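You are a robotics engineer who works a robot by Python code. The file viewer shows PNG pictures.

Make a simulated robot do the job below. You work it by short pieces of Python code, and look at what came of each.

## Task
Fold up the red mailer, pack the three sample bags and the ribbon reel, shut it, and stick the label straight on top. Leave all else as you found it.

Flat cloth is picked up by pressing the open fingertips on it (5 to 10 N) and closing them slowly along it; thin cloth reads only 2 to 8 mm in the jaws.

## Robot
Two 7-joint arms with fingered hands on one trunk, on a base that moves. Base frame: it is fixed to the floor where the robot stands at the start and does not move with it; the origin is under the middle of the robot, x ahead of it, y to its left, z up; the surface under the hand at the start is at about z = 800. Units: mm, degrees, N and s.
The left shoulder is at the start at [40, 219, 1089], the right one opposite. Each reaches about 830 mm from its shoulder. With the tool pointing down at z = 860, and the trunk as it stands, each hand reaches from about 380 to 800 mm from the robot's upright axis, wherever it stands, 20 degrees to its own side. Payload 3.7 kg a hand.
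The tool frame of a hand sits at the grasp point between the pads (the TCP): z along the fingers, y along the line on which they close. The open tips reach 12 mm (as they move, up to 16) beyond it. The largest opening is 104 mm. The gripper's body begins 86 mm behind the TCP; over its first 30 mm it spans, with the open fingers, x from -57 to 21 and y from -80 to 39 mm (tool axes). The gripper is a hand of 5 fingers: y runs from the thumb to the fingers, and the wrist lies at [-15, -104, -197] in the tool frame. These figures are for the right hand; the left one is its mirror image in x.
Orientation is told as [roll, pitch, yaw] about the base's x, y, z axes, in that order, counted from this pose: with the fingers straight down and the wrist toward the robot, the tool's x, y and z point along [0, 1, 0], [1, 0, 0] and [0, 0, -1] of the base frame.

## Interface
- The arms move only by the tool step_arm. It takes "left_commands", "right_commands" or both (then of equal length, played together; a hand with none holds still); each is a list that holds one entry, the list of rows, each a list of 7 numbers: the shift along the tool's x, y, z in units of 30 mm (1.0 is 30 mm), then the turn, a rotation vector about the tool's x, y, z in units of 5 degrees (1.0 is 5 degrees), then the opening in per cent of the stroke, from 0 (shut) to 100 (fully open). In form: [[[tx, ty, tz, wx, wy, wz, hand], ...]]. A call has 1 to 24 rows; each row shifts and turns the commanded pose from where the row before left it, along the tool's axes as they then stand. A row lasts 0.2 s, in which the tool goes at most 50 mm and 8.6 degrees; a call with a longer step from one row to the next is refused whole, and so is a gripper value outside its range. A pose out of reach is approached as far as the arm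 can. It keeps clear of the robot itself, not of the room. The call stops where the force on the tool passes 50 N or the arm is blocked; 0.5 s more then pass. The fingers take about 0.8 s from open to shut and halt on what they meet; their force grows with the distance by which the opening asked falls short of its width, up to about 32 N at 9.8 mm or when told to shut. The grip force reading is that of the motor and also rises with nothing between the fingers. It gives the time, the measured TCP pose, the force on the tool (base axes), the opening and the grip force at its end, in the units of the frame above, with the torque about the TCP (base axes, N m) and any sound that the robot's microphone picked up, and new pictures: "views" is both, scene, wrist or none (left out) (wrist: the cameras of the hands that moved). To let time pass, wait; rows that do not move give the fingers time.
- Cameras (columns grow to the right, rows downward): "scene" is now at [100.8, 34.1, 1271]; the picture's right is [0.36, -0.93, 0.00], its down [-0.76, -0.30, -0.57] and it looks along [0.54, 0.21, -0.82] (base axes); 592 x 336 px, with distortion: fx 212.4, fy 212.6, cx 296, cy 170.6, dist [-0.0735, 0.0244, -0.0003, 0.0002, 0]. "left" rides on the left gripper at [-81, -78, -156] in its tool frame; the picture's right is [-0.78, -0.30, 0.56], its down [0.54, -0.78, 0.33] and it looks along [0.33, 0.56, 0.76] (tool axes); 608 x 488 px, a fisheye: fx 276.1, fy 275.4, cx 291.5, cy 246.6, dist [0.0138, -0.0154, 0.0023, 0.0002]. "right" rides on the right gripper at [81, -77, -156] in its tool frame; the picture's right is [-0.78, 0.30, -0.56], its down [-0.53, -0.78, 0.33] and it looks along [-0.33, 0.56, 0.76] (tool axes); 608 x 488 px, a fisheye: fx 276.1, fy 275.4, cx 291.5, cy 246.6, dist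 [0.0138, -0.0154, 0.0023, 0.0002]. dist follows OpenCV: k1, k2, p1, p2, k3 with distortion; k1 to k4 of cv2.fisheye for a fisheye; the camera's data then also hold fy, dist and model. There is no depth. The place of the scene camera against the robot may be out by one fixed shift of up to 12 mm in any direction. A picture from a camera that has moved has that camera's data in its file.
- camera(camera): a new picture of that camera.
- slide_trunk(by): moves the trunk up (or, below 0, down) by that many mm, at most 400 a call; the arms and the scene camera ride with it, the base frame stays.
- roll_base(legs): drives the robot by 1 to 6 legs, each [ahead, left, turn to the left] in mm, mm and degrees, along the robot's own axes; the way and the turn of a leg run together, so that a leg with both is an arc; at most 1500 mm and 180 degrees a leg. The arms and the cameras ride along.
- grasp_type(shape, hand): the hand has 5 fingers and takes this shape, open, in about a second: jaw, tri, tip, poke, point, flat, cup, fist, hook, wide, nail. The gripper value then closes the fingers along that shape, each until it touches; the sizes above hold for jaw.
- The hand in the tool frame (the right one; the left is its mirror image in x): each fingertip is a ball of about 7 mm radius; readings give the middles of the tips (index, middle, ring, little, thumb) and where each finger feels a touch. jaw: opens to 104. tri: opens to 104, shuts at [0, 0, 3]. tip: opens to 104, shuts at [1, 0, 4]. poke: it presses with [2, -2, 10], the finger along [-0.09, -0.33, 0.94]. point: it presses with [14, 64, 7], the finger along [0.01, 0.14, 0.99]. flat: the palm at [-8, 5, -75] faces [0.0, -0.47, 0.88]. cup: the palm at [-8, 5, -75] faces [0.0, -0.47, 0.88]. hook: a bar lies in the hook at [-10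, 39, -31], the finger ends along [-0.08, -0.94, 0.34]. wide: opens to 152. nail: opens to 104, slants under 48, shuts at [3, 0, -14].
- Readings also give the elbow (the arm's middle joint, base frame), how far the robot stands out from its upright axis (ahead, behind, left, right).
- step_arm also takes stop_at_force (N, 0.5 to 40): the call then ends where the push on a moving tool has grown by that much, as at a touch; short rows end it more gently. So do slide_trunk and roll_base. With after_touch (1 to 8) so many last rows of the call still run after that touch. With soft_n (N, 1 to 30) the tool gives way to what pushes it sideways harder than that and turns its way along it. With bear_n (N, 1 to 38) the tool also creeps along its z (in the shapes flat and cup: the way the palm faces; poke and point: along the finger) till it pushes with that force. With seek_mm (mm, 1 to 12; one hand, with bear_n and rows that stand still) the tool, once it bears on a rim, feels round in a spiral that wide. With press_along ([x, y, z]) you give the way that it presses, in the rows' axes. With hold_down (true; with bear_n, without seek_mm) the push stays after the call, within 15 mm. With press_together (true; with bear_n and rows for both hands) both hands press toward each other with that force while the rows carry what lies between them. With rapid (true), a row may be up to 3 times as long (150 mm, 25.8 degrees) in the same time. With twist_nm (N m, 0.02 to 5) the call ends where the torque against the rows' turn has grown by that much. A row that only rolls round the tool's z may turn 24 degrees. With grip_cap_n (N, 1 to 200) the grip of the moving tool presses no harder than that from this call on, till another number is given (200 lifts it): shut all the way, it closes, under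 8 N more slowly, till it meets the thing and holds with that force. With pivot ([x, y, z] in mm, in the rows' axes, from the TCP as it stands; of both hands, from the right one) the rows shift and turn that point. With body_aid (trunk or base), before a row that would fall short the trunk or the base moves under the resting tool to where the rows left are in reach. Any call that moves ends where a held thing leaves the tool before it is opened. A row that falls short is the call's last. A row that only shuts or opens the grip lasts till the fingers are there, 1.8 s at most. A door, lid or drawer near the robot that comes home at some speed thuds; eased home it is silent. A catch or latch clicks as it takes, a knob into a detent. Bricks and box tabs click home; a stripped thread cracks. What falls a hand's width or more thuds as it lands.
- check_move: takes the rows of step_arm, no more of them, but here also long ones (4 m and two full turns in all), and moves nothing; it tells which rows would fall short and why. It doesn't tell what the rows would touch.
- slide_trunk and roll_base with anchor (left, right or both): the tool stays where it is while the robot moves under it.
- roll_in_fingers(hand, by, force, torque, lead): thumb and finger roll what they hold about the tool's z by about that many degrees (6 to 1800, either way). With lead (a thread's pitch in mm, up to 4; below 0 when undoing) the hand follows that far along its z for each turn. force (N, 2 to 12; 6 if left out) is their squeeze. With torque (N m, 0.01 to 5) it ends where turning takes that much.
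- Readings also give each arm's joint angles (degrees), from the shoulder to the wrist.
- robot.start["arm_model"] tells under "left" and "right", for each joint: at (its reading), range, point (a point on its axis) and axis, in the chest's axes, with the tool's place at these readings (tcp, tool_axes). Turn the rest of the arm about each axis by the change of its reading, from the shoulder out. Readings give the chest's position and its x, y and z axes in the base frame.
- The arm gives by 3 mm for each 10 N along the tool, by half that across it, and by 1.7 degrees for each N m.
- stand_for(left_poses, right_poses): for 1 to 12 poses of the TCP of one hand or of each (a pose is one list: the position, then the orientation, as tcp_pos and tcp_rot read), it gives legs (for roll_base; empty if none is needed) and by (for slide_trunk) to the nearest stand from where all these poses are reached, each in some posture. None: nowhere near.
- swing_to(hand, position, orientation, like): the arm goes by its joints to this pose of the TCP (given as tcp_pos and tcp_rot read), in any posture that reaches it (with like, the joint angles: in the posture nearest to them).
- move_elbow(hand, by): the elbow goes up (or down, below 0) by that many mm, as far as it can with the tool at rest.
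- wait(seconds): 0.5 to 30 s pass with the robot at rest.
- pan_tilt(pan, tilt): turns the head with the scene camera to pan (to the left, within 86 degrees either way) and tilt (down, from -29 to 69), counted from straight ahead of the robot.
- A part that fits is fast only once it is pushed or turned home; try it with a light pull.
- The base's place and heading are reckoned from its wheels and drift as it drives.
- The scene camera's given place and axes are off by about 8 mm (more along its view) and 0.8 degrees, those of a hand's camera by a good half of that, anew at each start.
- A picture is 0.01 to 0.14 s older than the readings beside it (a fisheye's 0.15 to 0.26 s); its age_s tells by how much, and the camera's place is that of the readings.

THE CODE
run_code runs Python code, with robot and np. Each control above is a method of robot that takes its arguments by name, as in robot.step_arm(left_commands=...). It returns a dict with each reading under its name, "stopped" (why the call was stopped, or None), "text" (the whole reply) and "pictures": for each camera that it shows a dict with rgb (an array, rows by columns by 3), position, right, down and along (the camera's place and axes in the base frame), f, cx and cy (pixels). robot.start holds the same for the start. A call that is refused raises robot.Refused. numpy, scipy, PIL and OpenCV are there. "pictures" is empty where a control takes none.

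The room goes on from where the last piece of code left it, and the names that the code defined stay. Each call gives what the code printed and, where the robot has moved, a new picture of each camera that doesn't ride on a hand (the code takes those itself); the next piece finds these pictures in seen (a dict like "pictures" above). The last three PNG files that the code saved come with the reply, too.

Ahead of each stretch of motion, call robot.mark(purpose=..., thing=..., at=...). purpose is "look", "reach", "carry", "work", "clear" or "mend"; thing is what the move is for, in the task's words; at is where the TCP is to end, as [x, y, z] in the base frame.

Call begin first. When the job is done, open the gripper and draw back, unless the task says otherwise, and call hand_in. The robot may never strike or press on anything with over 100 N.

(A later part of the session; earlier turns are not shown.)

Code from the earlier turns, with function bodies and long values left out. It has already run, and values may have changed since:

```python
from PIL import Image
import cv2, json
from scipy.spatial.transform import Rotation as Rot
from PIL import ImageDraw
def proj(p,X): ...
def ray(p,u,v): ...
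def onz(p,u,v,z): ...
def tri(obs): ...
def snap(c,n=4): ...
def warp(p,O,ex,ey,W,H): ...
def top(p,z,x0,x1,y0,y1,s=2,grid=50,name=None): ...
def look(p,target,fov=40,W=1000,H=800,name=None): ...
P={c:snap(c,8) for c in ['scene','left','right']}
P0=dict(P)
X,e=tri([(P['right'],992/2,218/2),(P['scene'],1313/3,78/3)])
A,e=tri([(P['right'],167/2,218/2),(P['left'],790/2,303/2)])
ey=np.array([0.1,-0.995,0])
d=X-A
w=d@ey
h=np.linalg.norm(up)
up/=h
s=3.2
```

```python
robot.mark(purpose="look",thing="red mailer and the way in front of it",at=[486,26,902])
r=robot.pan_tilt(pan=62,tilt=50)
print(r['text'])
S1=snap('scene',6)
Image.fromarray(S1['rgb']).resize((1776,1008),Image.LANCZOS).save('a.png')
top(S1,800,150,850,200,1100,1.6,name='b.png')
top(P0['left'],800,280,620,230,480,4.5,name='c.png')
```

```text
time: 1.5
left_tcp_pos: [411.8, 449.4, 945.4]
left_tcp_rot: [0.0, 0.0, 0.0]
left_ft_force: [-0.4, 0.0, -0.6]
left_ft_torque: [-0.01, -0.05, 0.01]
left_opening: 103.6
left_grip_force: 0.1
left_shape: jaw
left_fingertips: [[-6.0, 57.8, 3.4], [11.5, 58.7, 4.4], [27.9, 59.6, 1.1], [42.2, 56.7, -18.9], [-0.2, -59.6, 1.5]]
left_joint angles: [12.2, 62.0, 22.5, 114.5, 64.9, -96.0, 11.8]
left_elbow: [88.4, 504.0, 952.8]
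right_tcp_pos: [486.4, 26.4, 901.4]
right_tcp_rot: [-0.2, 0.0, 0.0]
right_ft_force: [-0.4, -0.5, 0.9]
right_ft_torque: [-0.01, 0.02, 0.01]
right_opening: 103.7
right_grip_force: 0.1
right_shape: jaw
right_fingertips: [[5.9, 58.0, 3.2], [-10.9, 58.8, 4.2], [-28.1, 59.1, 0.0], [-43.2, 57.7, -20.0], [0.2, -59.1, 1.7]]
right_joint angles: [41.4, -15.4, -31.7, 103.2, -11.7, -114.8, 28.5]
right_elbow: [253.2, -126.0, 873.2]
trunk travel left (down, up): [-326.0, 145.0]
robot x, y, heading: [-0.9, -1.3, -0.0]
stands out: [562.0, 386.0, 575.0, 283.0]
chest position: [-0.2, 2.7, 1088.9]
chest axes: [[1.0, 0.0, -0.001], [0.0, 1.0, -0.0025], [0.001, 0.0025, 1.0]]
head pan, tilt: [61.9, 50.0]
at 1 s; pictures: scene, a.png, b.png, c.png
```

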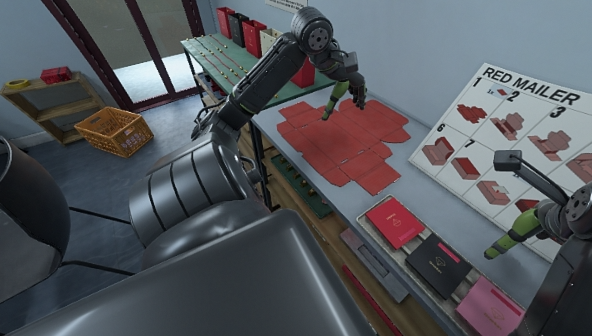

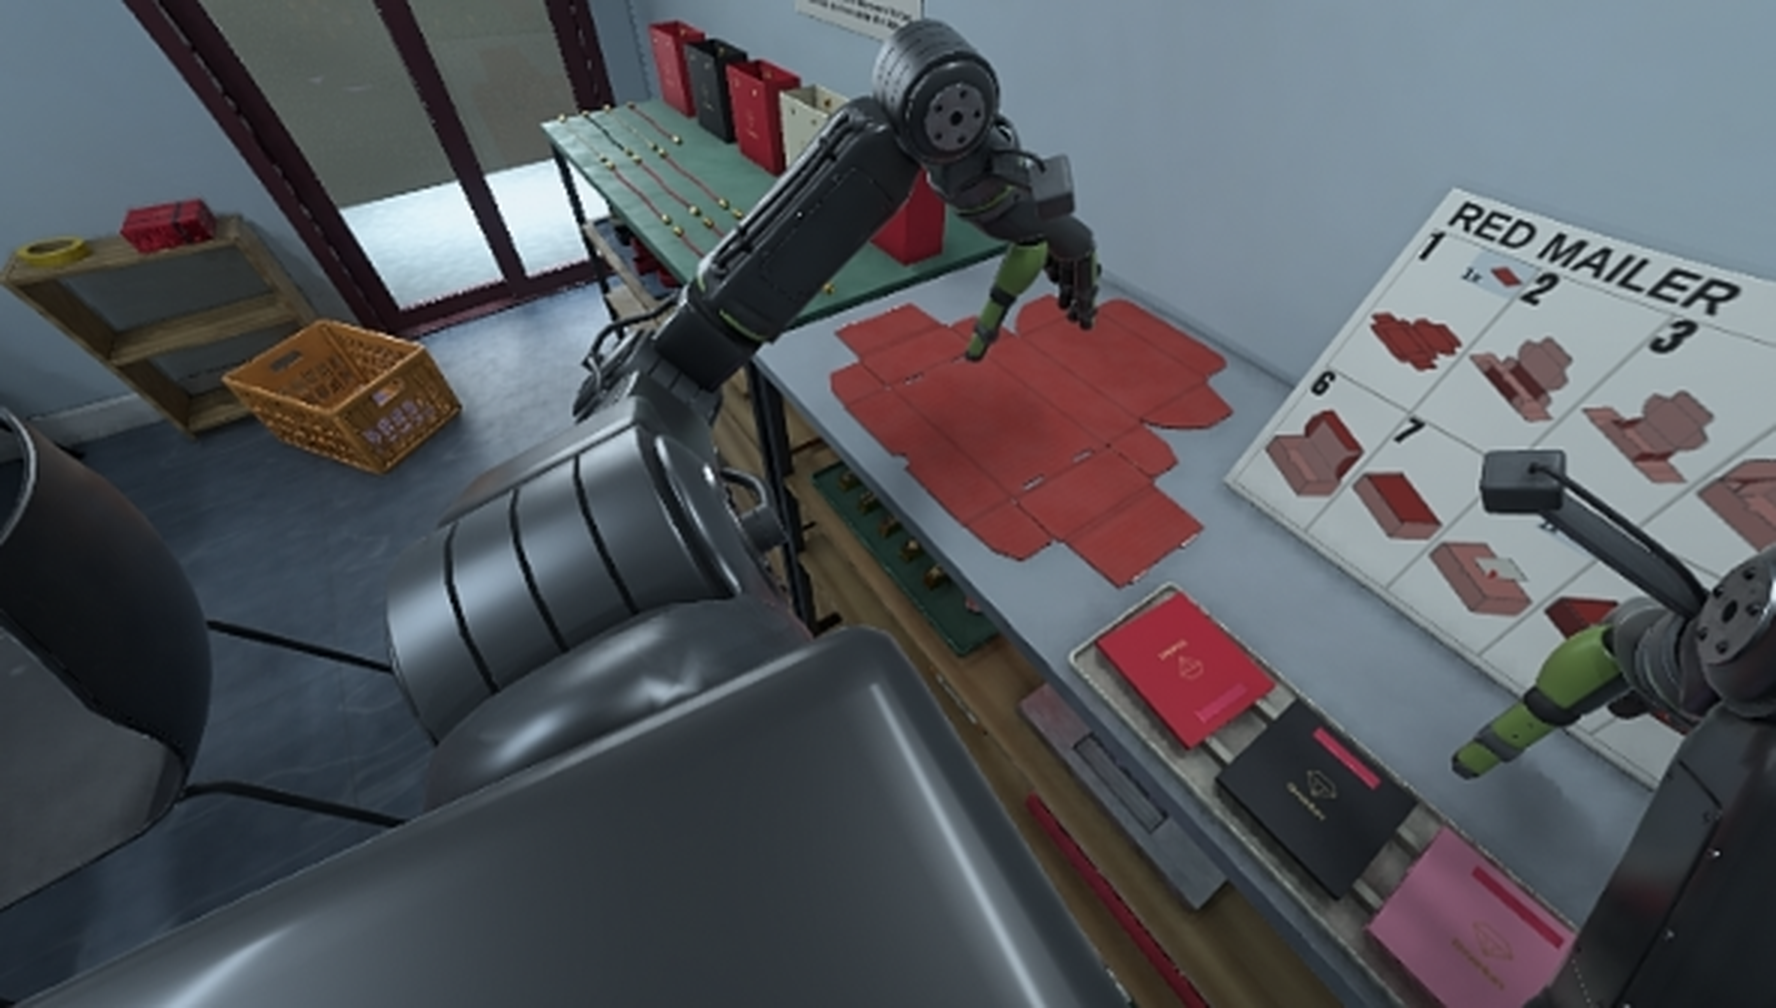

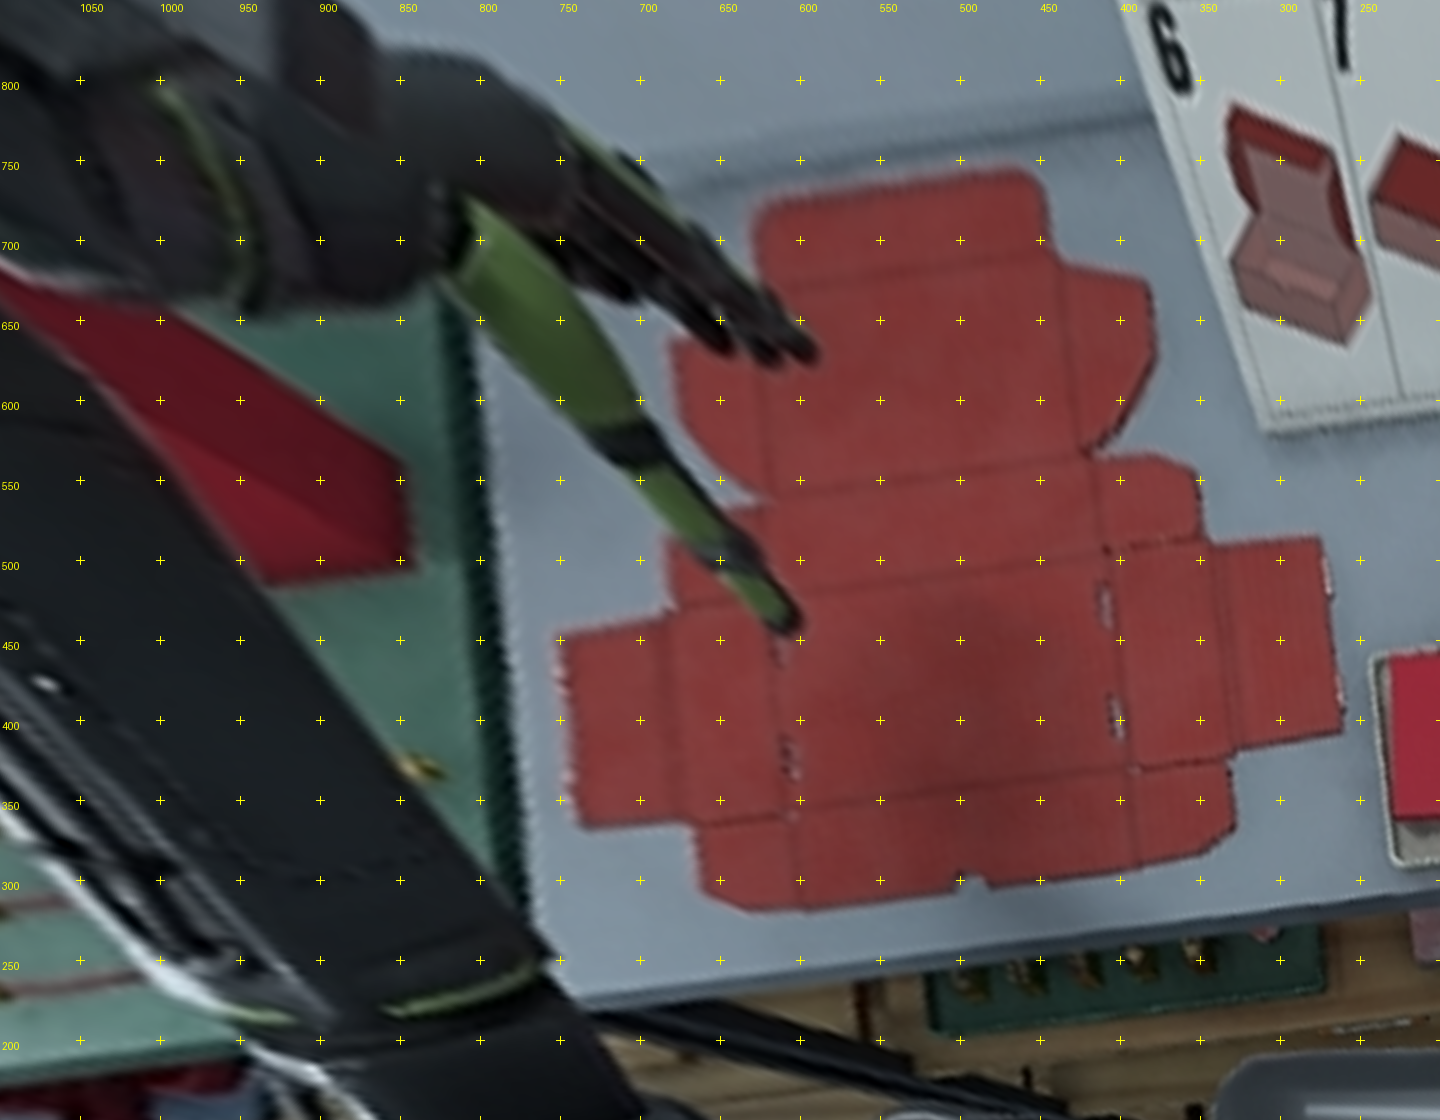

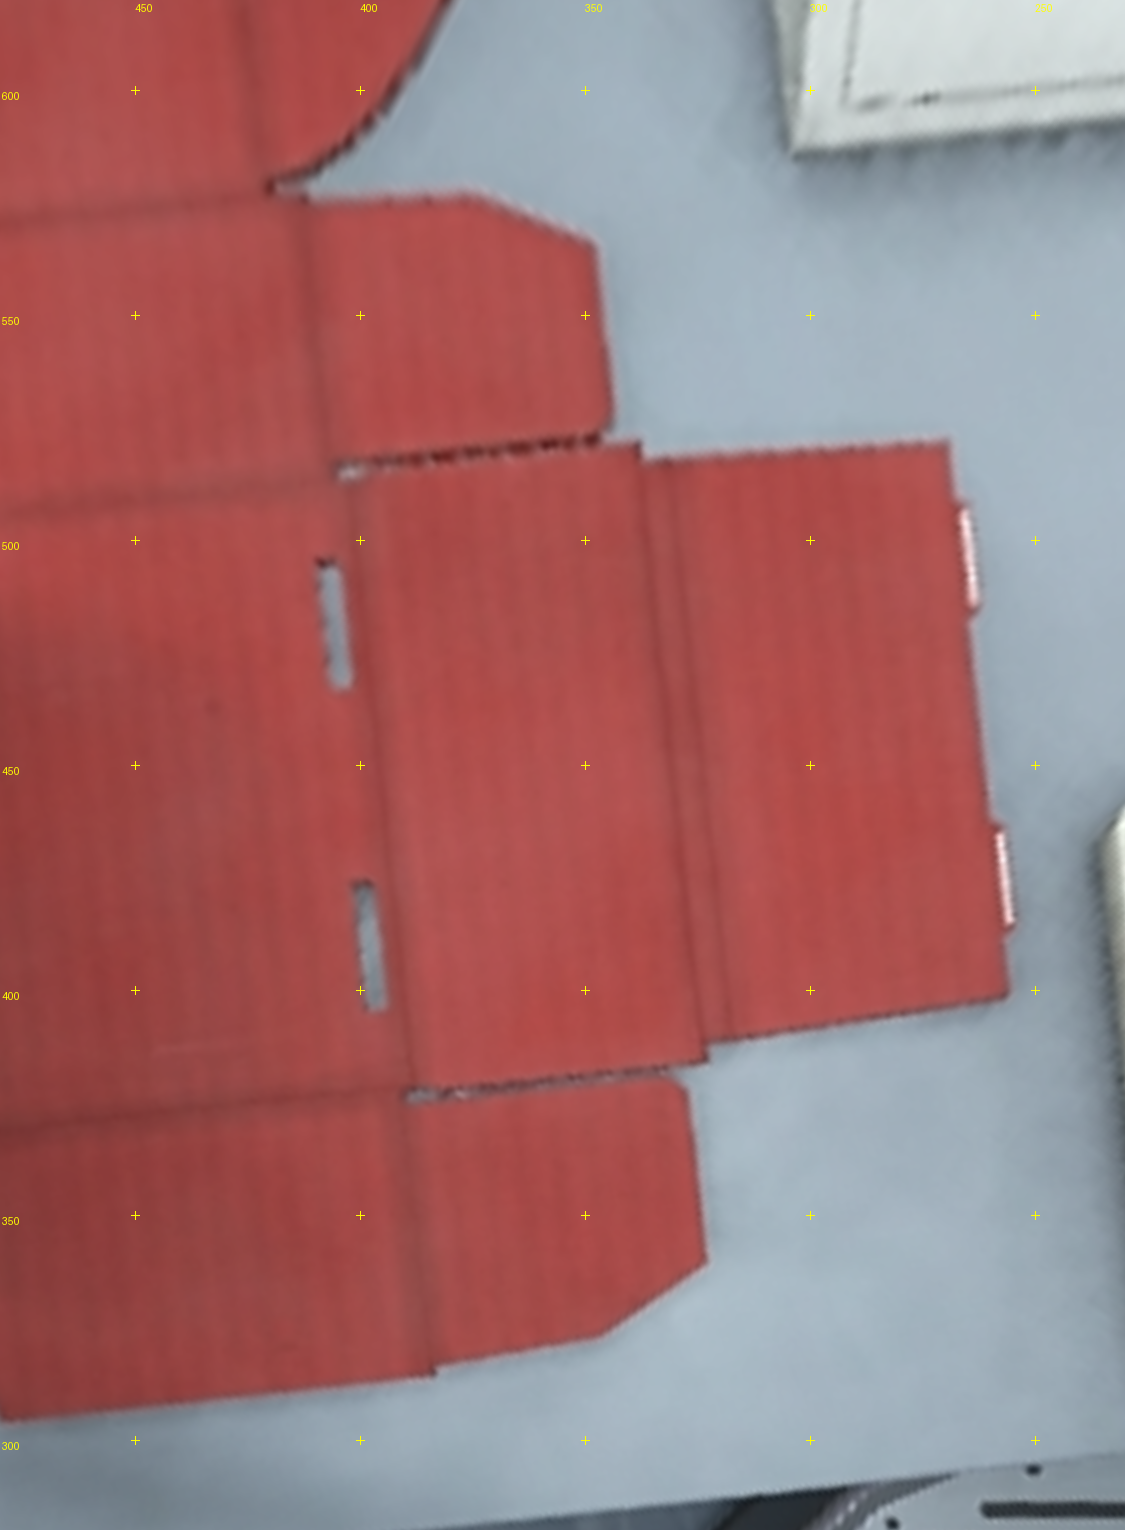

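```python
# points read from the left camera's top view (z=800)
def tv(u,v,x1=800,y1=700,s=2): return np.array([x1-v/s,y1-u/s])
tvc=lambda u,v: tv(u,v,620,480,4.5)
pts=dict(baseFR=tvc(413,1092),baseBR=tvc(347,480),frontR=tvc(436,1375),frontL=tv(203,1018),baseFL=tv(178,893),
 earFRtip=tvc(707,1262),earFRc=tvc(600,1336),earFRin=tvc(686,1085),outerF=tvc(709,1060),outerB=tvc(640,442),innerF=tvc(1010,995),innerB=tvc(948,442),spineF=tvc(730,1040),
 lidcR=tvc(268,187),backtopR=tvc(303,200),lidfar=tv(532,184),tuckR=tv(520,184),tuckend=tv(400,78),dust1=tv(645,224),dust2=tv(654,322),
 edge1=tv(65,1100),edge2=tv(1030,996),notch=tv(418,992),slot1a=tvc(326,560),slot1b=tvc(342,690),slot2a=tvc(362,882),slot2b=tvc(377,1011),tray=tv(933,725),card=tv(793,428),
 earBRtip=tvc(597,245),earBRc=tvc(480,195),frontcreaseR=tvc(400,1096))
e=pts['frontL']-pts['frontR'];print('blank yaw',np.degrees(np.arctan2(-e[0],e[1])))
e=pts['baseBR']-pts['baseFR'];print('blank yaw',np.degrees(np.arctan2(e[1],e[0])))
e=pts['edge1']-pts['edge2'];print('table yaw',np.degrees(np.arctan2(-e[0],e[1])))
th=np.radians(6.1);ea=np.array([np.cos(th),np.sin(th)]);eb=np.array([-ea[1],ea[0]])
c=(pts['baseFL']+pts['baseBR'])/2;print('centre',c)
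for k,v in pts.items(): print(k,np.round([(v-c)@ea,(v-c)@eb],1))
AM=robot.start['arm_model']
R0=np.array([[0,1,0],[1,0,0],[0,0,-1.]]).T
def rpy2R(r): return Rot.from_euler('xyz',r,degrees=True).as_matrix()@R0
def R2rpy(R): return Rot.from_matrix(R@R0.T).as_euler('xyz',degrees=True)
def fk(h,q,full=False):
    m=AM[h];R=np.eye(3);t=np.zeros(3);Pj=[];Aj=[]
    for i in range(7):
        a=np.array(m['axis'][i]);a=a/np.linalg.norm(a);p=np.array(m['point'][i])
        Pj.append(R@p+t);Aj.append(R@a)
        Ri=Rot.from_rotvec(a*np.radians(q[i]-m['at'][i])).as_matrix()
        t=t+R@(p-Ri@p);R=R@Ri
    tcp=R@np.array(m['tcp'])+t;Rt=R@np.array(m['tool_axes']).T
    return (tcp,Rt,np.array(Pj),np.array(Aj)) if full else (tcp,Rt)
for h in('left','right'):
    tcp,Rt,Pj,Aj=fk(h,AM[h]['at'],True)
    print(h,[np.round(Rt.T@(p-tcp)) for p in Pj[4:]],np.linalg.norm(Pj[3]-Pj[1]),np.linalg.norm(Pj[5]-Pj[3]))
```

```text
blank yaw 6.212020741202117
blank yaw 6.15516834327401
table yaw 6.15114048001722
centre [433.41666667 506.94444444]
baseFR [ -68.4 -112.1]
baseBR [  68.4 -112. ]
frontR [-131.5 -110.5]
frontL [-131.9  106.2]
baseFL [-68.4 112. ]
earFRtip [-112.9 -173. ]
earFRc [-126.7 -147.6]
earFRin [ -73.3 -172.6]
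outerF [ -68.3 -178.3]
outerB [  69.9 -177.6]
innerF [ -61.  -246.3]
innerB [  62.6 -245.7]
spineF [ -64.4 -183.4]
lidcR [ 135.  -101.4]
backtopR [ 131.3 -108.8]
lidfar [ 265.3 -101.7]
tuckR [265.9 -95.7]
tuckend [325.  -41.7]
dust1 [ 239.4 -155.8]
dust2 [ 190.2 -155. ]
edge1 [-165.3  179.1]
edge2 [-164.9 -306.2]
notch [-130.4   -2.1]
slot1a [  51.2 -105.4]
slot1b [  22.1 -105.9]
slot2a [ -20.8 -105.8]
slot2b [ -49.6 -106. ]
tray [ -25.  -272.3]
card [ 130.1 -218.5]
earBRtip [ 114.4 -172.7]
earBRc [ 128.2 -148.1]
frontcreaseR [ -69.  -109.1]
left [array([  56., -247.,  -64.]), array([  15., -104., -197.]), array([  15.,  -71., -153.])] 317.8401327711779 293.56372391697175
right [array([-101., -181.,  -35.]), array([ -15., -104., -197.]), array([ -15.,  -71., -153.])] 317.7849272700013 293.5307990654473
at 1 s; pictures: none, as the robot has not moved
```

```python
S=robot.start
def pose(r,h): return np.array(r[h+'_tcp_pos'],float),rpy2R(r[h+'_tcp_rot'])
def sideview(p,r,h,x,name,s=4):
    t,R=pose(r,h)
    O=t+R@np.array([x,-170,-250]);im=Image.fromarray(warp(p,O,R[:,1]/s,R[:,2]/s,280*s,280*s));d=ImageDraw.Draw(im)
    for y in range(-160,110,20):
        d.text(((y+170)*s,2),str(y),fill=(255,255,0))
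        for z in range(-240,30,20):
            u,v=(y+170)*s,(z+250)*s;d.line([u-3,v,u+3,v],fill=(255,255,0));d.line([u,v-3,u,v+3],fill=(255,255,0));d.text((2,v),str(z),fill=(255,255,0))
    im.save(name)
sideview(P0['left'],S,'left',-8,'a.png')
sideview(S1,S,'left',-5,'b.png')
sideview(P0['right'],S,'right',8,'c.png')
```

```text
at 1 s; pictures: a.png, b.png, c.png
```

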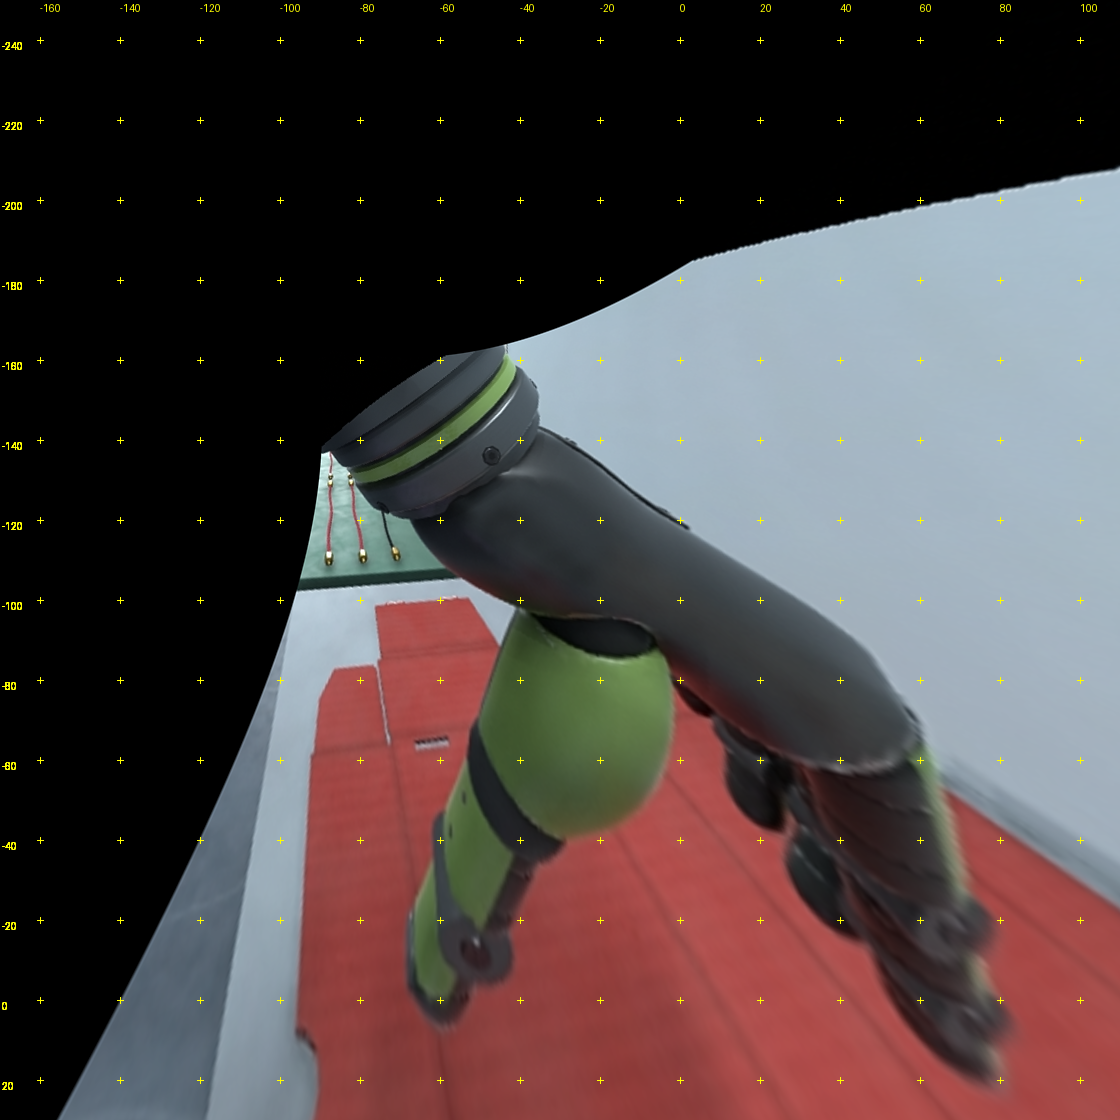

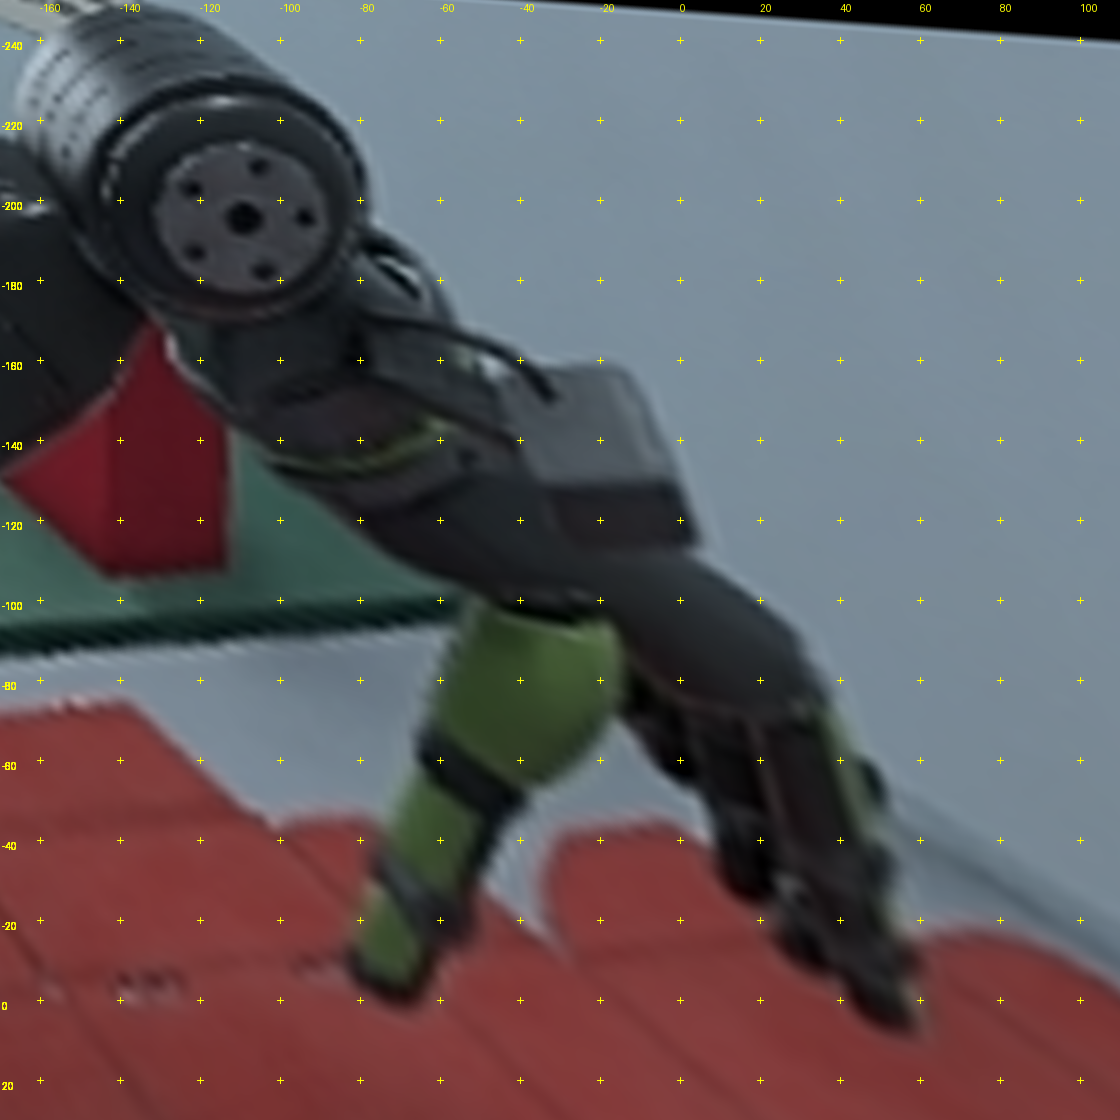

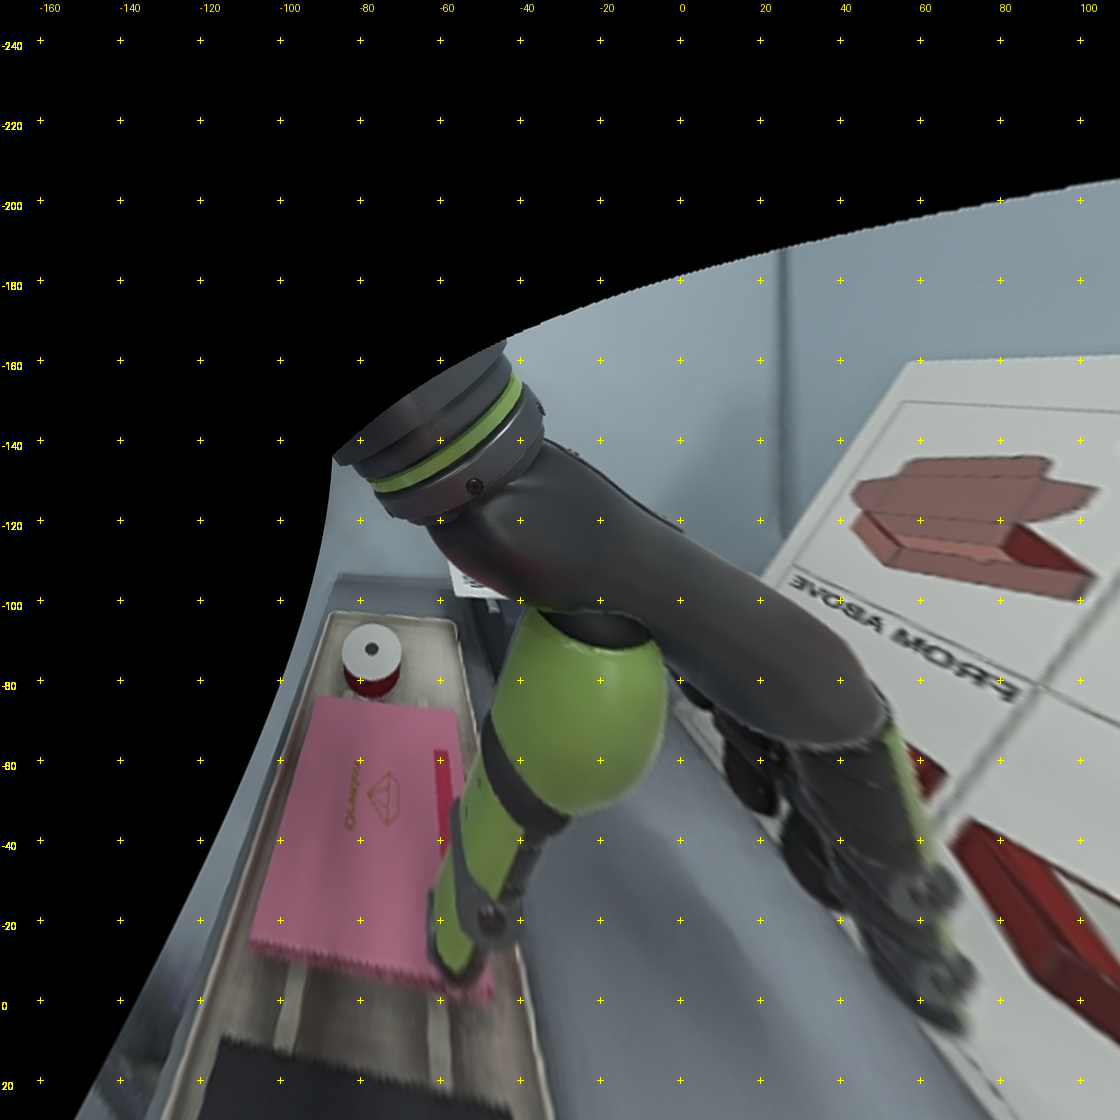

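```python
from scipy.optimize import least_squares
def ik(h,pos,R,q0,w=0.02):
    rg=np.array(AM[h]['range']);q0=np.clip(q0,rg[:,0]+1.1,rg[:,1]-1.1)
    def f(q):
        t,Rt=fk(h,q)
        return np.r_[t-pos,Rot.from_matrix(Rt@R.T).as_rotvec()*200,w*(q-q0)]
    s=least_squares(f,q0,bounds=(rg[:,0]+1,rg[:,1]-1),max_nfev=60)
    e=f(s.x);return s.x,np.linalg.norm(e[:3]),np.degrees(np.linalg.norm(e[3:6])/200)
def Rzy(z,y):
    z=np.array(z,float);z/=np.linalg.norm(z);y=np.array(y,float);y-=z*(y@z);y/=np.linalg.norm(y)
    return np.c_[np.cross(y,z),y,z]
def ori(yaw=0,pitch=0,roll=0):
    # roll about the hand's heading, then pitch (negative: fingers forward), then yaw
    return rpy2R([roll,pitch,yaw])
def spat(yaw,slope,rho):
    # fingers point along heading yaw, sloping down; tool y turned rho below the horizontal, away from the robot (right hand)
    h=np.array([np.cos(np.radians(yaw)),np.sin(np.radians(yaw)),0]);s=np.radians(slope)
    z=h*np.cos(s)-np.array([0,0,np.sin(s)]);side=np.array([h[1],-h[0],0]);dn=np.cross(z,side)
    if dn[2]>0: dn=-dn
    return Rzy(z,side*np.cos(np.radians(rho))+dn*np.sin(np.radians(rho)))
a0=-131.5
tipR=np.array([-11,59,4.]);
tests=[('left','drag0',[-40,0,810],ori(-20),[0,0,0]),('left','drag1',[a0-40,0,810],ori(-20),[0,0,0]),('left','holdside',[a0,40,810],ori(-80),[0,0,0]),
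('right','spat90',[a0+115,-90,812],spat(95,10,80),tipR),('right','spat45',[a0+115,-90,820],spat(100,20,45),tipR),('right','spatend',[a0+55,-90,850],spat(110,25,20),tipR),
('right','front0',[a0-125,-60,790],ori(40,-30),tipR),('right','front1',[a0-50,-60,845],ori(40,-30),tipR),('right','side0',[a0-50,-190,790],ori(35,-30),tipR),
('right','side1',[a0,-112,820],ori(90,0),[0,0,0]),('right','ear',[a0,-160,830],ori(0,0),[0,0,0])]
for D,H in((590,1200),(640,1200),(590,1130)):
    print(D,H)
    for h,n,p,R,tp in tests:
        pos=np.array(p)-R@np.array(tp)+[D,0,-H]
        q0=np.array([20,30,0,100,0,-60,0.])
        q,e,er=ik(h,pos,R,q0);Pj=fk(h,q,True)[2]
        print(' ',n,np.round(q),round(e,1),round(er,1),'elbow',np.round(Pj[3]+[0,0,H]),'wrist',np.round(Pj[5]+[0,0,H]))
```

```text
590 1200
  drag0 [ 29.  -4. -28.  81.   5. -72.  10.] 0.0 0.0 elbow [208. 187. 934.] wrist [ 457.   50. 1007.]
  drag1 [  7.  -3. -31. 110.  -5. -81.  11.] 0.0 0.0 elbow [ 97. 192. 890.] wrist [ 325.   50. 1007.]
  holdside [ 26.   9. -24.  89.  49. -87. -51.] 0.0 0.0 elbow [195. 257. 928.] wrist [ 455.  145. 1007.]
  spat90 [  45.   -9.   27.   57.   19. -104.   70.] 0.0 0.0 elbow [ 274. -183.  990.] wrist [ 556. -263. 1005.]
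  spat45 [ 28.  -8.  17.  81.  32. -94.  44.] 0.0 0.0 elbow [ 206. -184.  932.] wrist [ 483. -259.  995.]
  spatend [ 16.   2.  11.  94.  56. -92.  22.] 0.0 0.0 elbow [ 146. -237.  901.] wrist [ 423. -294.  982.]
  front0 [-27.  36. -29. 121.   9. -12.   5.] 0.0 0.0 elbow [ -66. -401.  960.] wrist [ 151. -219.  883.]
  front1 [-13.  37. -29. 124.  22. -25.   3.] 0.0 0.0 elbow [  -1. -406.  944.] wrist [ 226. -219.  938.]
  side0 [-20.  54. -25. 111.  18.   0.  18.] 0.0 0.0 elbow [ -10. -473. 1012.] wrist [ 212. -332.  883.]
  side1 [ 28.  14. -17.  87.  56. -96. -65.] 0.0 0.0 elbow [ 201. -291.  936.] wrist [ 474. -216. 1017.]
  ear [  9.   6. -14. 115.  -1. -86.  15.] 0.0 0.0 elbow [ 105. -250.  891.] wrist [ 354. -175. 1027.]
640 1200
  drag0 [ 36. -10. -18.  66.   2. -66.   2.] 0.0 0.0 elbow [237. 155. 960.] wrist [ 507.   50. 1007.]
  drag1 [ 15.  -4. -28. 100.  -2. -79.   9.] 0.0 0.0 elbow [137. 184. 901.] wrist [ 375.   50. 1007.]
  holdside [ 34.   3. -19.  75.  46. -87. -59.] 0.0 0.0 elbow [230. 229. 948.] wrist [ 505.  146. 1007.]
  spat90 [ 59.  -2.  24.  28.  22. -90.  68.] 0.0 0.0 elbow [ 319. -220. 1050.] wrist [ 606. -263. 1005.]
  spat45 [ 38.  -6.  18.  65.  30. -89.  41.] 0.0 0.0 elbow [ 249. -194.  963.] wrist [ 533. -259.  995.]
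  spatend [ 26.   0.  13.  81.  52. -92.  17.] 0.0 0.0 elbow [ 193. -227.  922.] wrist [ 473. -294.  982.]
  front0 [-17.  37. -33. 116.  15. -14.   5.] 0.0 0.0 elbow [ -19. -403.  945.] wrist [ 201. -219.  883.]
  front1 [ -3.  36. -31. 117.  30. -27.  -1.] 0.0 0.0 elbow [  43. -397.  935.] wrist [ 276. -219.  938.]
  side0 [-17.  19.   5. 105.  74. -40. -62.] 0.0 0.0 elbow [ -30. -327.  908.] wrist [ 262. -332.  883.]
  side1 [ 36.   8. -14.  72.  52. -96. -72.] 0.0 0.0 elbow [ 240. -263.  957.] wrist [ 524. -216. 1017.]
  ear [ 16.   5. -13. 104.  -0. -83.  13.] 0.0 0.0 elbow [ 147. -242.  902.] wrist [ 404. -175. 1027.]
590 1130
  drag0 [ 32.  -8. -23.  88.   2. -84.   6.] 0.0 0.0 elbow [221. 165. 876.] wrist [ 457.   50. 1007.]
  drag1 [ 14.  -5. -31. 117.  -4. -95.  11.] 0.0 0.0 elbow [133. 182. 829.] wrist [ 325.   50. 1007.]
  holdside [ 32.   9. -23.  96.  51. -95. -43.] 0.0 0.0 elbow [220. 260. 874.] wrist [ 455.  145. 1007.]
  spat90 [  49.  -12.   29.   66.   16. -114.   75.] 0.0 0.0 elbow [ 287. -167.  938.] wrist [ 556. -263. 1005.]
  spat45 [  33.   -9.   18.   88.   30. -104.   50.] 0.0 0.0 elbow [ 227. -175.  878.] wrist [ 483. -259.  995.]
  spatend [ 21.   4.  10. 101.  57. -99.  33.] 0.0 0.0 elbow [ 170. -244.  842.] wrist [ 423. -294.  982.]
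  front0 [-30.  38. -25. 135.  11. -24.   5.] 0.0 0.0 elbow [ -71. -411.  899.] wrist [ 151. -219.  883.]
  front1 [-11.  36. -22. 136.  26. -40.   2.] 0.0 0.0 elbow [   6. -401.  870.] wrist [ 226. -219.  938.]
  side0 [-26.  59. -14. 124.  25.  -9.  16.] 0.0 0.0 elbow [ -17. -492.  972.] wrist [ 212. -332.  883.]
  side1 [  33.   15.  -17.   93.   60. -104.  -56.] 0.0 0.0 elbow [ 225. -296.  883.] wrist [ 474. -216. 1017.]
  ear [  16.    6.  -13.  121.    0. -100.   14.] 0.0 0.0 elbow [ 147. -247.  832.] wrist [ 354. -175. 1027.]
at 1 s; pictures: none, as the robot has not moved
```

```python
def brief(r,hands=('left','right')):
    print('t',r['time'],'stopped',r['stopped'])
    for h in hands:
        print(' ',h,'pos',r[h+'_tcp_pos'],'rot',r[h+'_tcp_rot'],'F',r[h+'_ft_force'],'open',r[h+'_opening'],'grip',r[h+'_grip_force'])
robot.mark(purpose="reach",thing="red mailer",at=[394,503,830])
r=robot.slide_trunk(by=110);brief(r)
r=robot.roll_base(legs=[[-138,452,6.15]]);print(r['text'])
r=robot.pan_tilt(pan=0,tilt=48);last=r
P={c:snap(c,6) for c in ['scene','left','right']}
top(P['scene'],800,200,800,100,900,1.8,name='a.png')
top(P['right'],800,200,800,200,850,2,name='b.png')
Image.fromarray(P['left']['rgb']).save('c.png')
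```

```text
t 3.4 stopped None
  left pos [411.9, 448.4, 1057.2] rot [0.0, 0.0, 0.0] F [-0.9, 0.1, -1.7] open 103.6 grip 0.1
  right pos [485.8, 26.5, 1011.8] rot [-0.2, 0.0, 0.0] F [0.5, 0.0, -0.1] open 103.7 grip 0.1
time: 6.7
left_tcp_pos: [218.4, 913.5, 1057.6]
left_tcp_rot: [-0.1, 0.2, 4.8]
left_ft_force: [0.1, -0.7, -0.3]
left_ft_torque: [-0.01, 0.0, 0.01]
left_opening: 103.6
left_grip_force: 0.1
left_shape: jaw
left_fingertips: [[-6.0, 57.8, 3.4], [11.5, 58.7, 4.4], [27.9, 59.6, 1.1], [42.2, 56.7, -18.9], [-0.2, -59.6, 1.5]]
left_joint angles: [12.3, 62.1, 22.3, 114.8, 64.9, -96.0, 12.1]
left_elbow: [-108.2, 943.0, 1066.3]
right_tcp_pos: [327.6, 502.7, 1012.8]
right_tcp_rot: [0.0, 0.2, 4.7]
right_ft_force: [0.3, 0.5, 0.3]
right_ft_torque: [-0.01, 0.04, 0.0]
right_opening: 103.7
right_grip_force: 0.0
right_shape: jaw
right_fingertips: [[5.9, 58.0, 3.2], [-10.9, 58.8, 4.2], [-28.1, 59.1, 0.0], [-43.2, 57.7, -20.0], [0.2, -59.1, 1.7]]
right_joint angles: [41.3, -15.3, -31.6, 103.5, -11.7, -115.0, 28.4]
right_elbow: [107.3, 332.6, 980.5]
trunk travel left (down, up): [-437.0, 35.0]
robot x, y, heading: [-152.7, 432.2, 4.8]
stands out: [563.0, 317.0, 574.0, 284.0]
chest position: [-152.9, 436.3, 1199.6]
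chest axes: [[0.9964, 0.0843, -0.002], [-0.0843, 0.9964, -0.0011], [0.0019, 0.0013, 1.0]]
head pan, tilt: [61.9, 50.0]
at 8 s; pictures: scene, a.png, b.png, c.png
```

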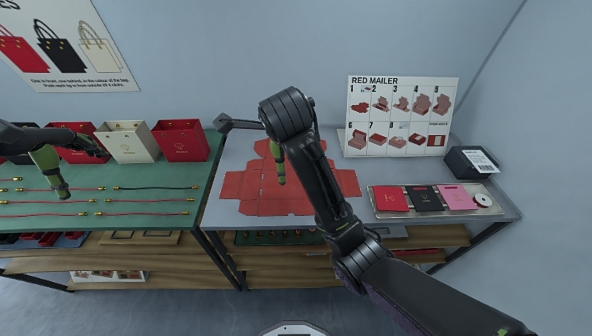

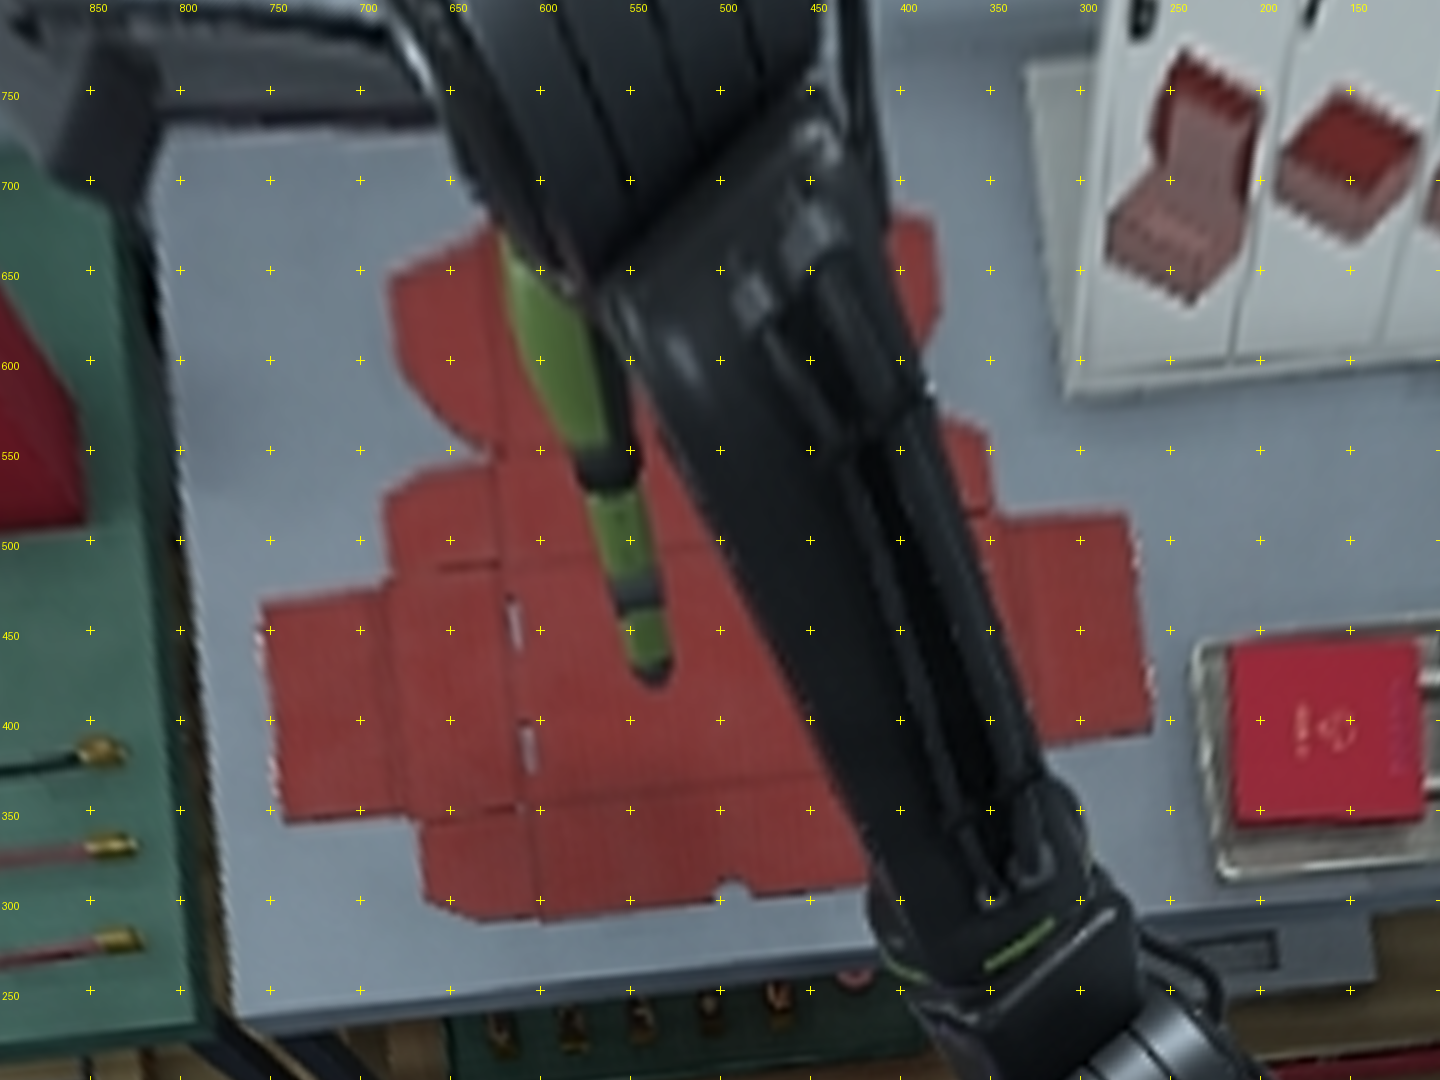

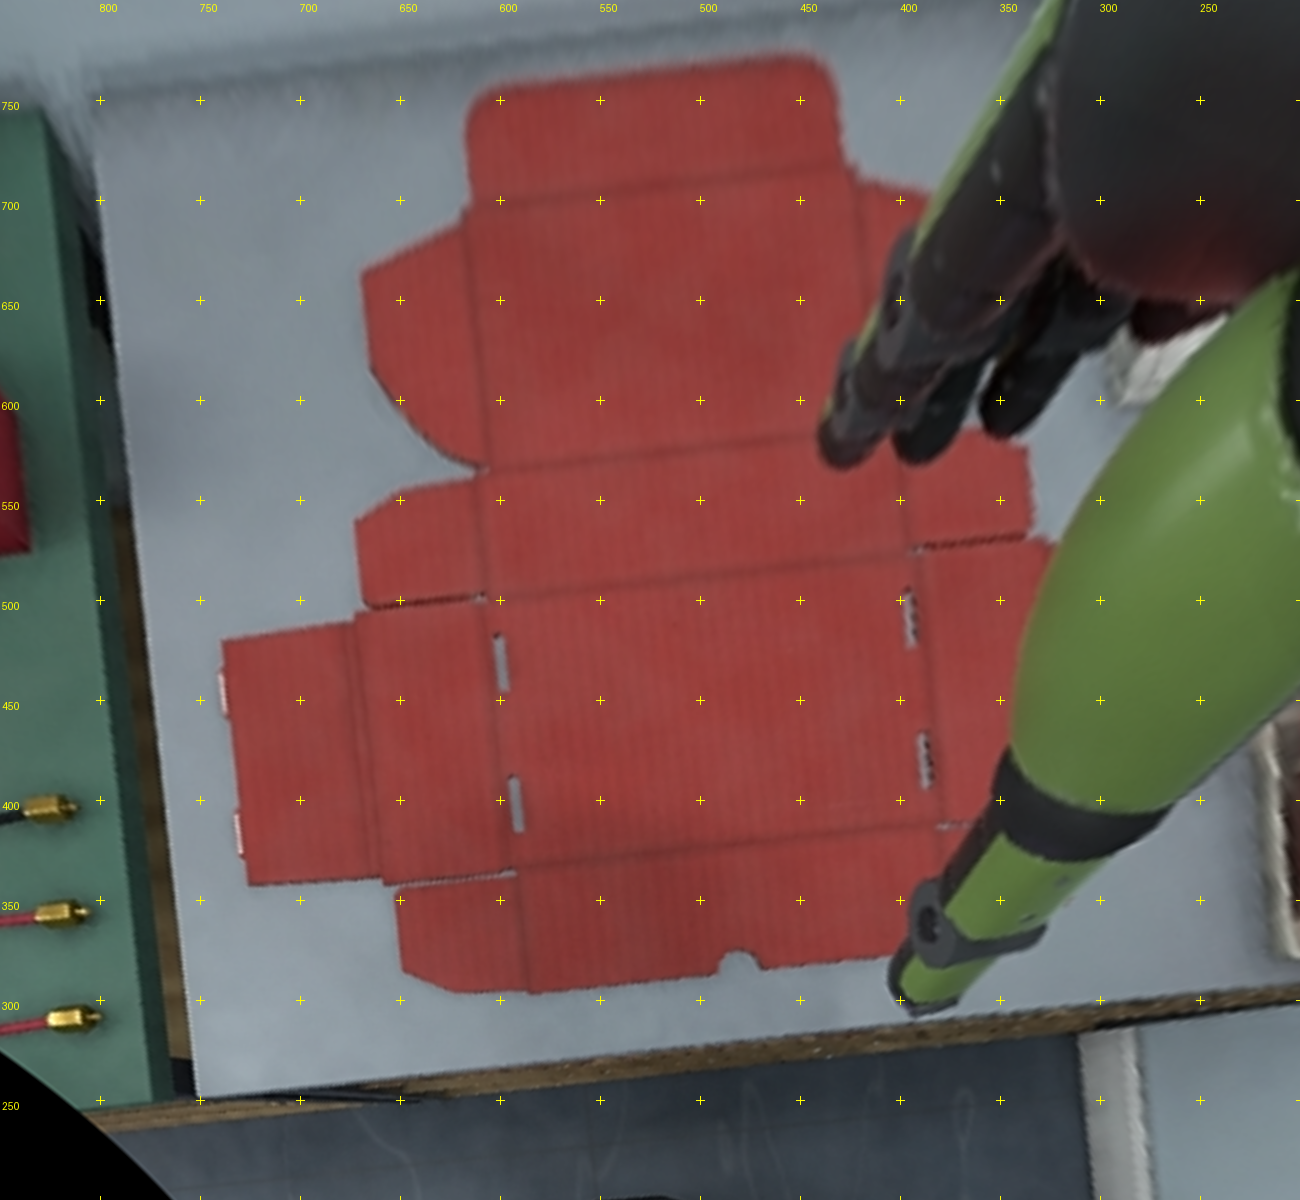

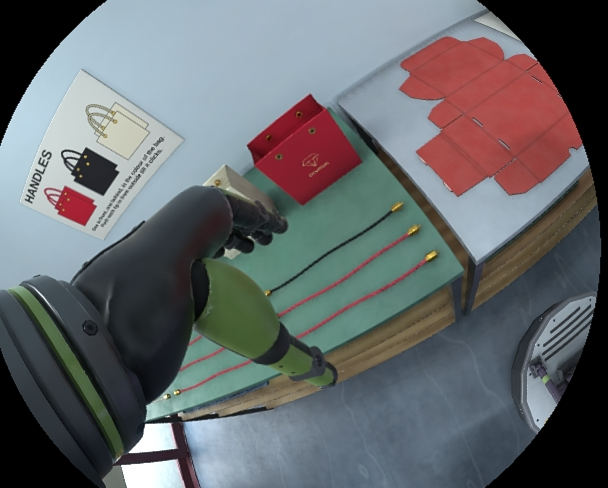

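```python
from scipy.spatial.transform import Slerp, RotationSpline
from scipy.interpolate import CubicSpline, PchipInterpolator
P1=dict(P)
class Fr:
    def __init__(s,x,y,yaw,z=800.):
        s.o=np.array([x,y,z],float);s.yaw=yaw;s.R=Rot.from_euler('z',yaw,degrees=True).as_matrix()
    def p(s,v): return s.o+np.asarray(v,float)@s.R.T
    def inv(s,X): return (np.asarray(X,float)-s.o)@s.R
W=Fr(440,498,6.1)
cmd={h:pose(last,h) for h in('left','right')};opn={'left':100.,'right':100.}
def path(h,wps,n=None,vmax=42,wmax=7.8,ease=True):
    """wps: list of (pos,R,open) in the base frame; returns n poses on a smooth curve"""
    Ps=[cmd[h][0]]+[np.array(w[0],float) for w in wps];Rs=[cmd[h][1]]+[w[1] for w in wps]
    Os=[opn[h]]
    for w in wps: Os.append(Os[-1] if w[2] is None else w[2])
    d=[max(np.linalg.norm(Ps[i+1]-Ps[i])/vmax,np.degrees(Rot.from_matrix(Rs[i].T@Rs[i+1]).magnitude())/wmax,1e-2) for i in range(len(wps))]
    s=np.r_[0,np.cumsum(d)]
    fp=PchipInterpolator(s,np.array(Ps));fr=Slerp(s,Rot.from_matrix(np.array(Rs)))
    if n is None: n=int(np.ceil(s[-1]*1.1))+(2 if ease and s[-1]>2 else 0)
    n=max(n,1);v=np.ones(n)
    if ease and n>3: v[0]=v[-1]=0.45
    u=np.minimum(np.cumsum(v)/v.sum()*s[-1],s[-1])
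    return [(fp(t),fr(t).as_matrix(),float(np.interp(t,s,Os))) for t in u]
def torows(h,poses):
    p,R=cmd[h];rows=[]
    for q,Q,o in poses:
        rows.append([float(x) for x in np.r_[R.T@(q-p)/30,np.degrees(Rot.from_matrix(R.T@Q).as_rotvec())/5,np.clip(o,0,100)]]);p,R=q,Q
    return rows
def plan(L=None,Rr=None,n=None,**kw):
    hs={h:w for h,w in(('left',L),('right',Rr)) if w}
    if n is None: n=max(len(path(h,w,**kw)) for h,w in hs.items())
    return {h:path(h,w,n=n,**kw) for h,w in hs.items()}
def chk(pl):
    n=len(next(iter(pl.values())));print('rows',n)
    rows={h+'_commands':[torows(h,ps)] for h,ps in pl.items()}
    for k,v in rows.items():
        v=np.array(v[0]);print(k,'max step',np.linalg.norm(v[:,:3],axis=1).max()*30,np.linalg.norm(v[:,3:6],axis=1).max()*5)
    print(robot.check_move(**rows)['text'])
def run(pl,quiet=False,**kw):
    global last
    n=len(next(iter(pl.values())))
    for i in range(0,n,24):
        sub={h:ps[i:i+24] for h,ps in pl.items()}
        r=robot.step_arm(**{h+'_commands':[torows(h,ps)] for h,ps in sub.items()},**kw);last=r
        for h,ps in sub.items():
            m=pose(r,h);e=m[0]-ps[-1][0];er=np.degrees(Rot.from_matrix(m[1].T@ps[-1][1]).magnitude())
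            if r['stopped'] or 'bear_n' in kw or 'pivot' in kw or 'soft_n' in kw or np.linalg.norm(e)>6 or er>4: cmd[h]=m
            else: cmd[h]=(ps[-1][0],ps[-1][1])
            opn[h]=ps[-1][2]
            if not quiet: print(h,'W',np.round(W.inv(m[0]),1),'err',np.round(W.R.T@e,1),round(er,1),'F',np.round(W.R.T@np.array(r[h+'_ft_force']),1),'open',r[h+'_opening'],'grip',r[h+'_grip_force'])
        ex=[l for l in r['text'].split('\n') if not l.startswith(('left_tcp','right_tcp','left_ft','right_ft','left_open','right_open','left_grip','right_grip','left_shape','right_shape','left_fingertips','right_fingertips','left_joint','right_joint','left_elbow','right_elbow','trunk travel','robot x','stands out','chest','head pan'))]
        print(' | '.join(ex))
        if r['stopped']: break
    return r
def WP(p,R,o=None,tip=(0,0,0),F=None):
    F=F or W;Rb=F.R@R
    return (F.p(p)-Rb@np.array(tip,float),Rb,o)
L=[WP([-110,200,180],ori(-8),60),WP([-40,0,90],ori(-10),30)]
Rr=[WP([-60,-160,190],spat(55,50,25),100),WP([-20,-215,110],spat(95,15,75),100,tipR)]
pl=plan(L,Rr,n=24);chk(pl)
```

```text
rows 24
left_commands max step 21.529659639475405 0.5517667772830209
right_commands max step 19.03739119973194 5.427216956015014
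every row is in reach
left fingertips at the last pose, as now bent (base frame): [[456.0, 483.0, 886.0], [458.0, 500.0, 885.0], [460.0, 517.0, 889.0], [458.0, 532.0, 909.0], [339.0, 497.0, 887.0]]
right fingertips at the last pose, as now bent (base frame): [[458.0, 284.0, 917.0], [443.0, 281.0, 911.0], [428.0, 273.0, 908.0], [416.0, 251.0, 911.0], [418.0, 305.0, 1025.0]]
at 8 s; pictures: scene
```

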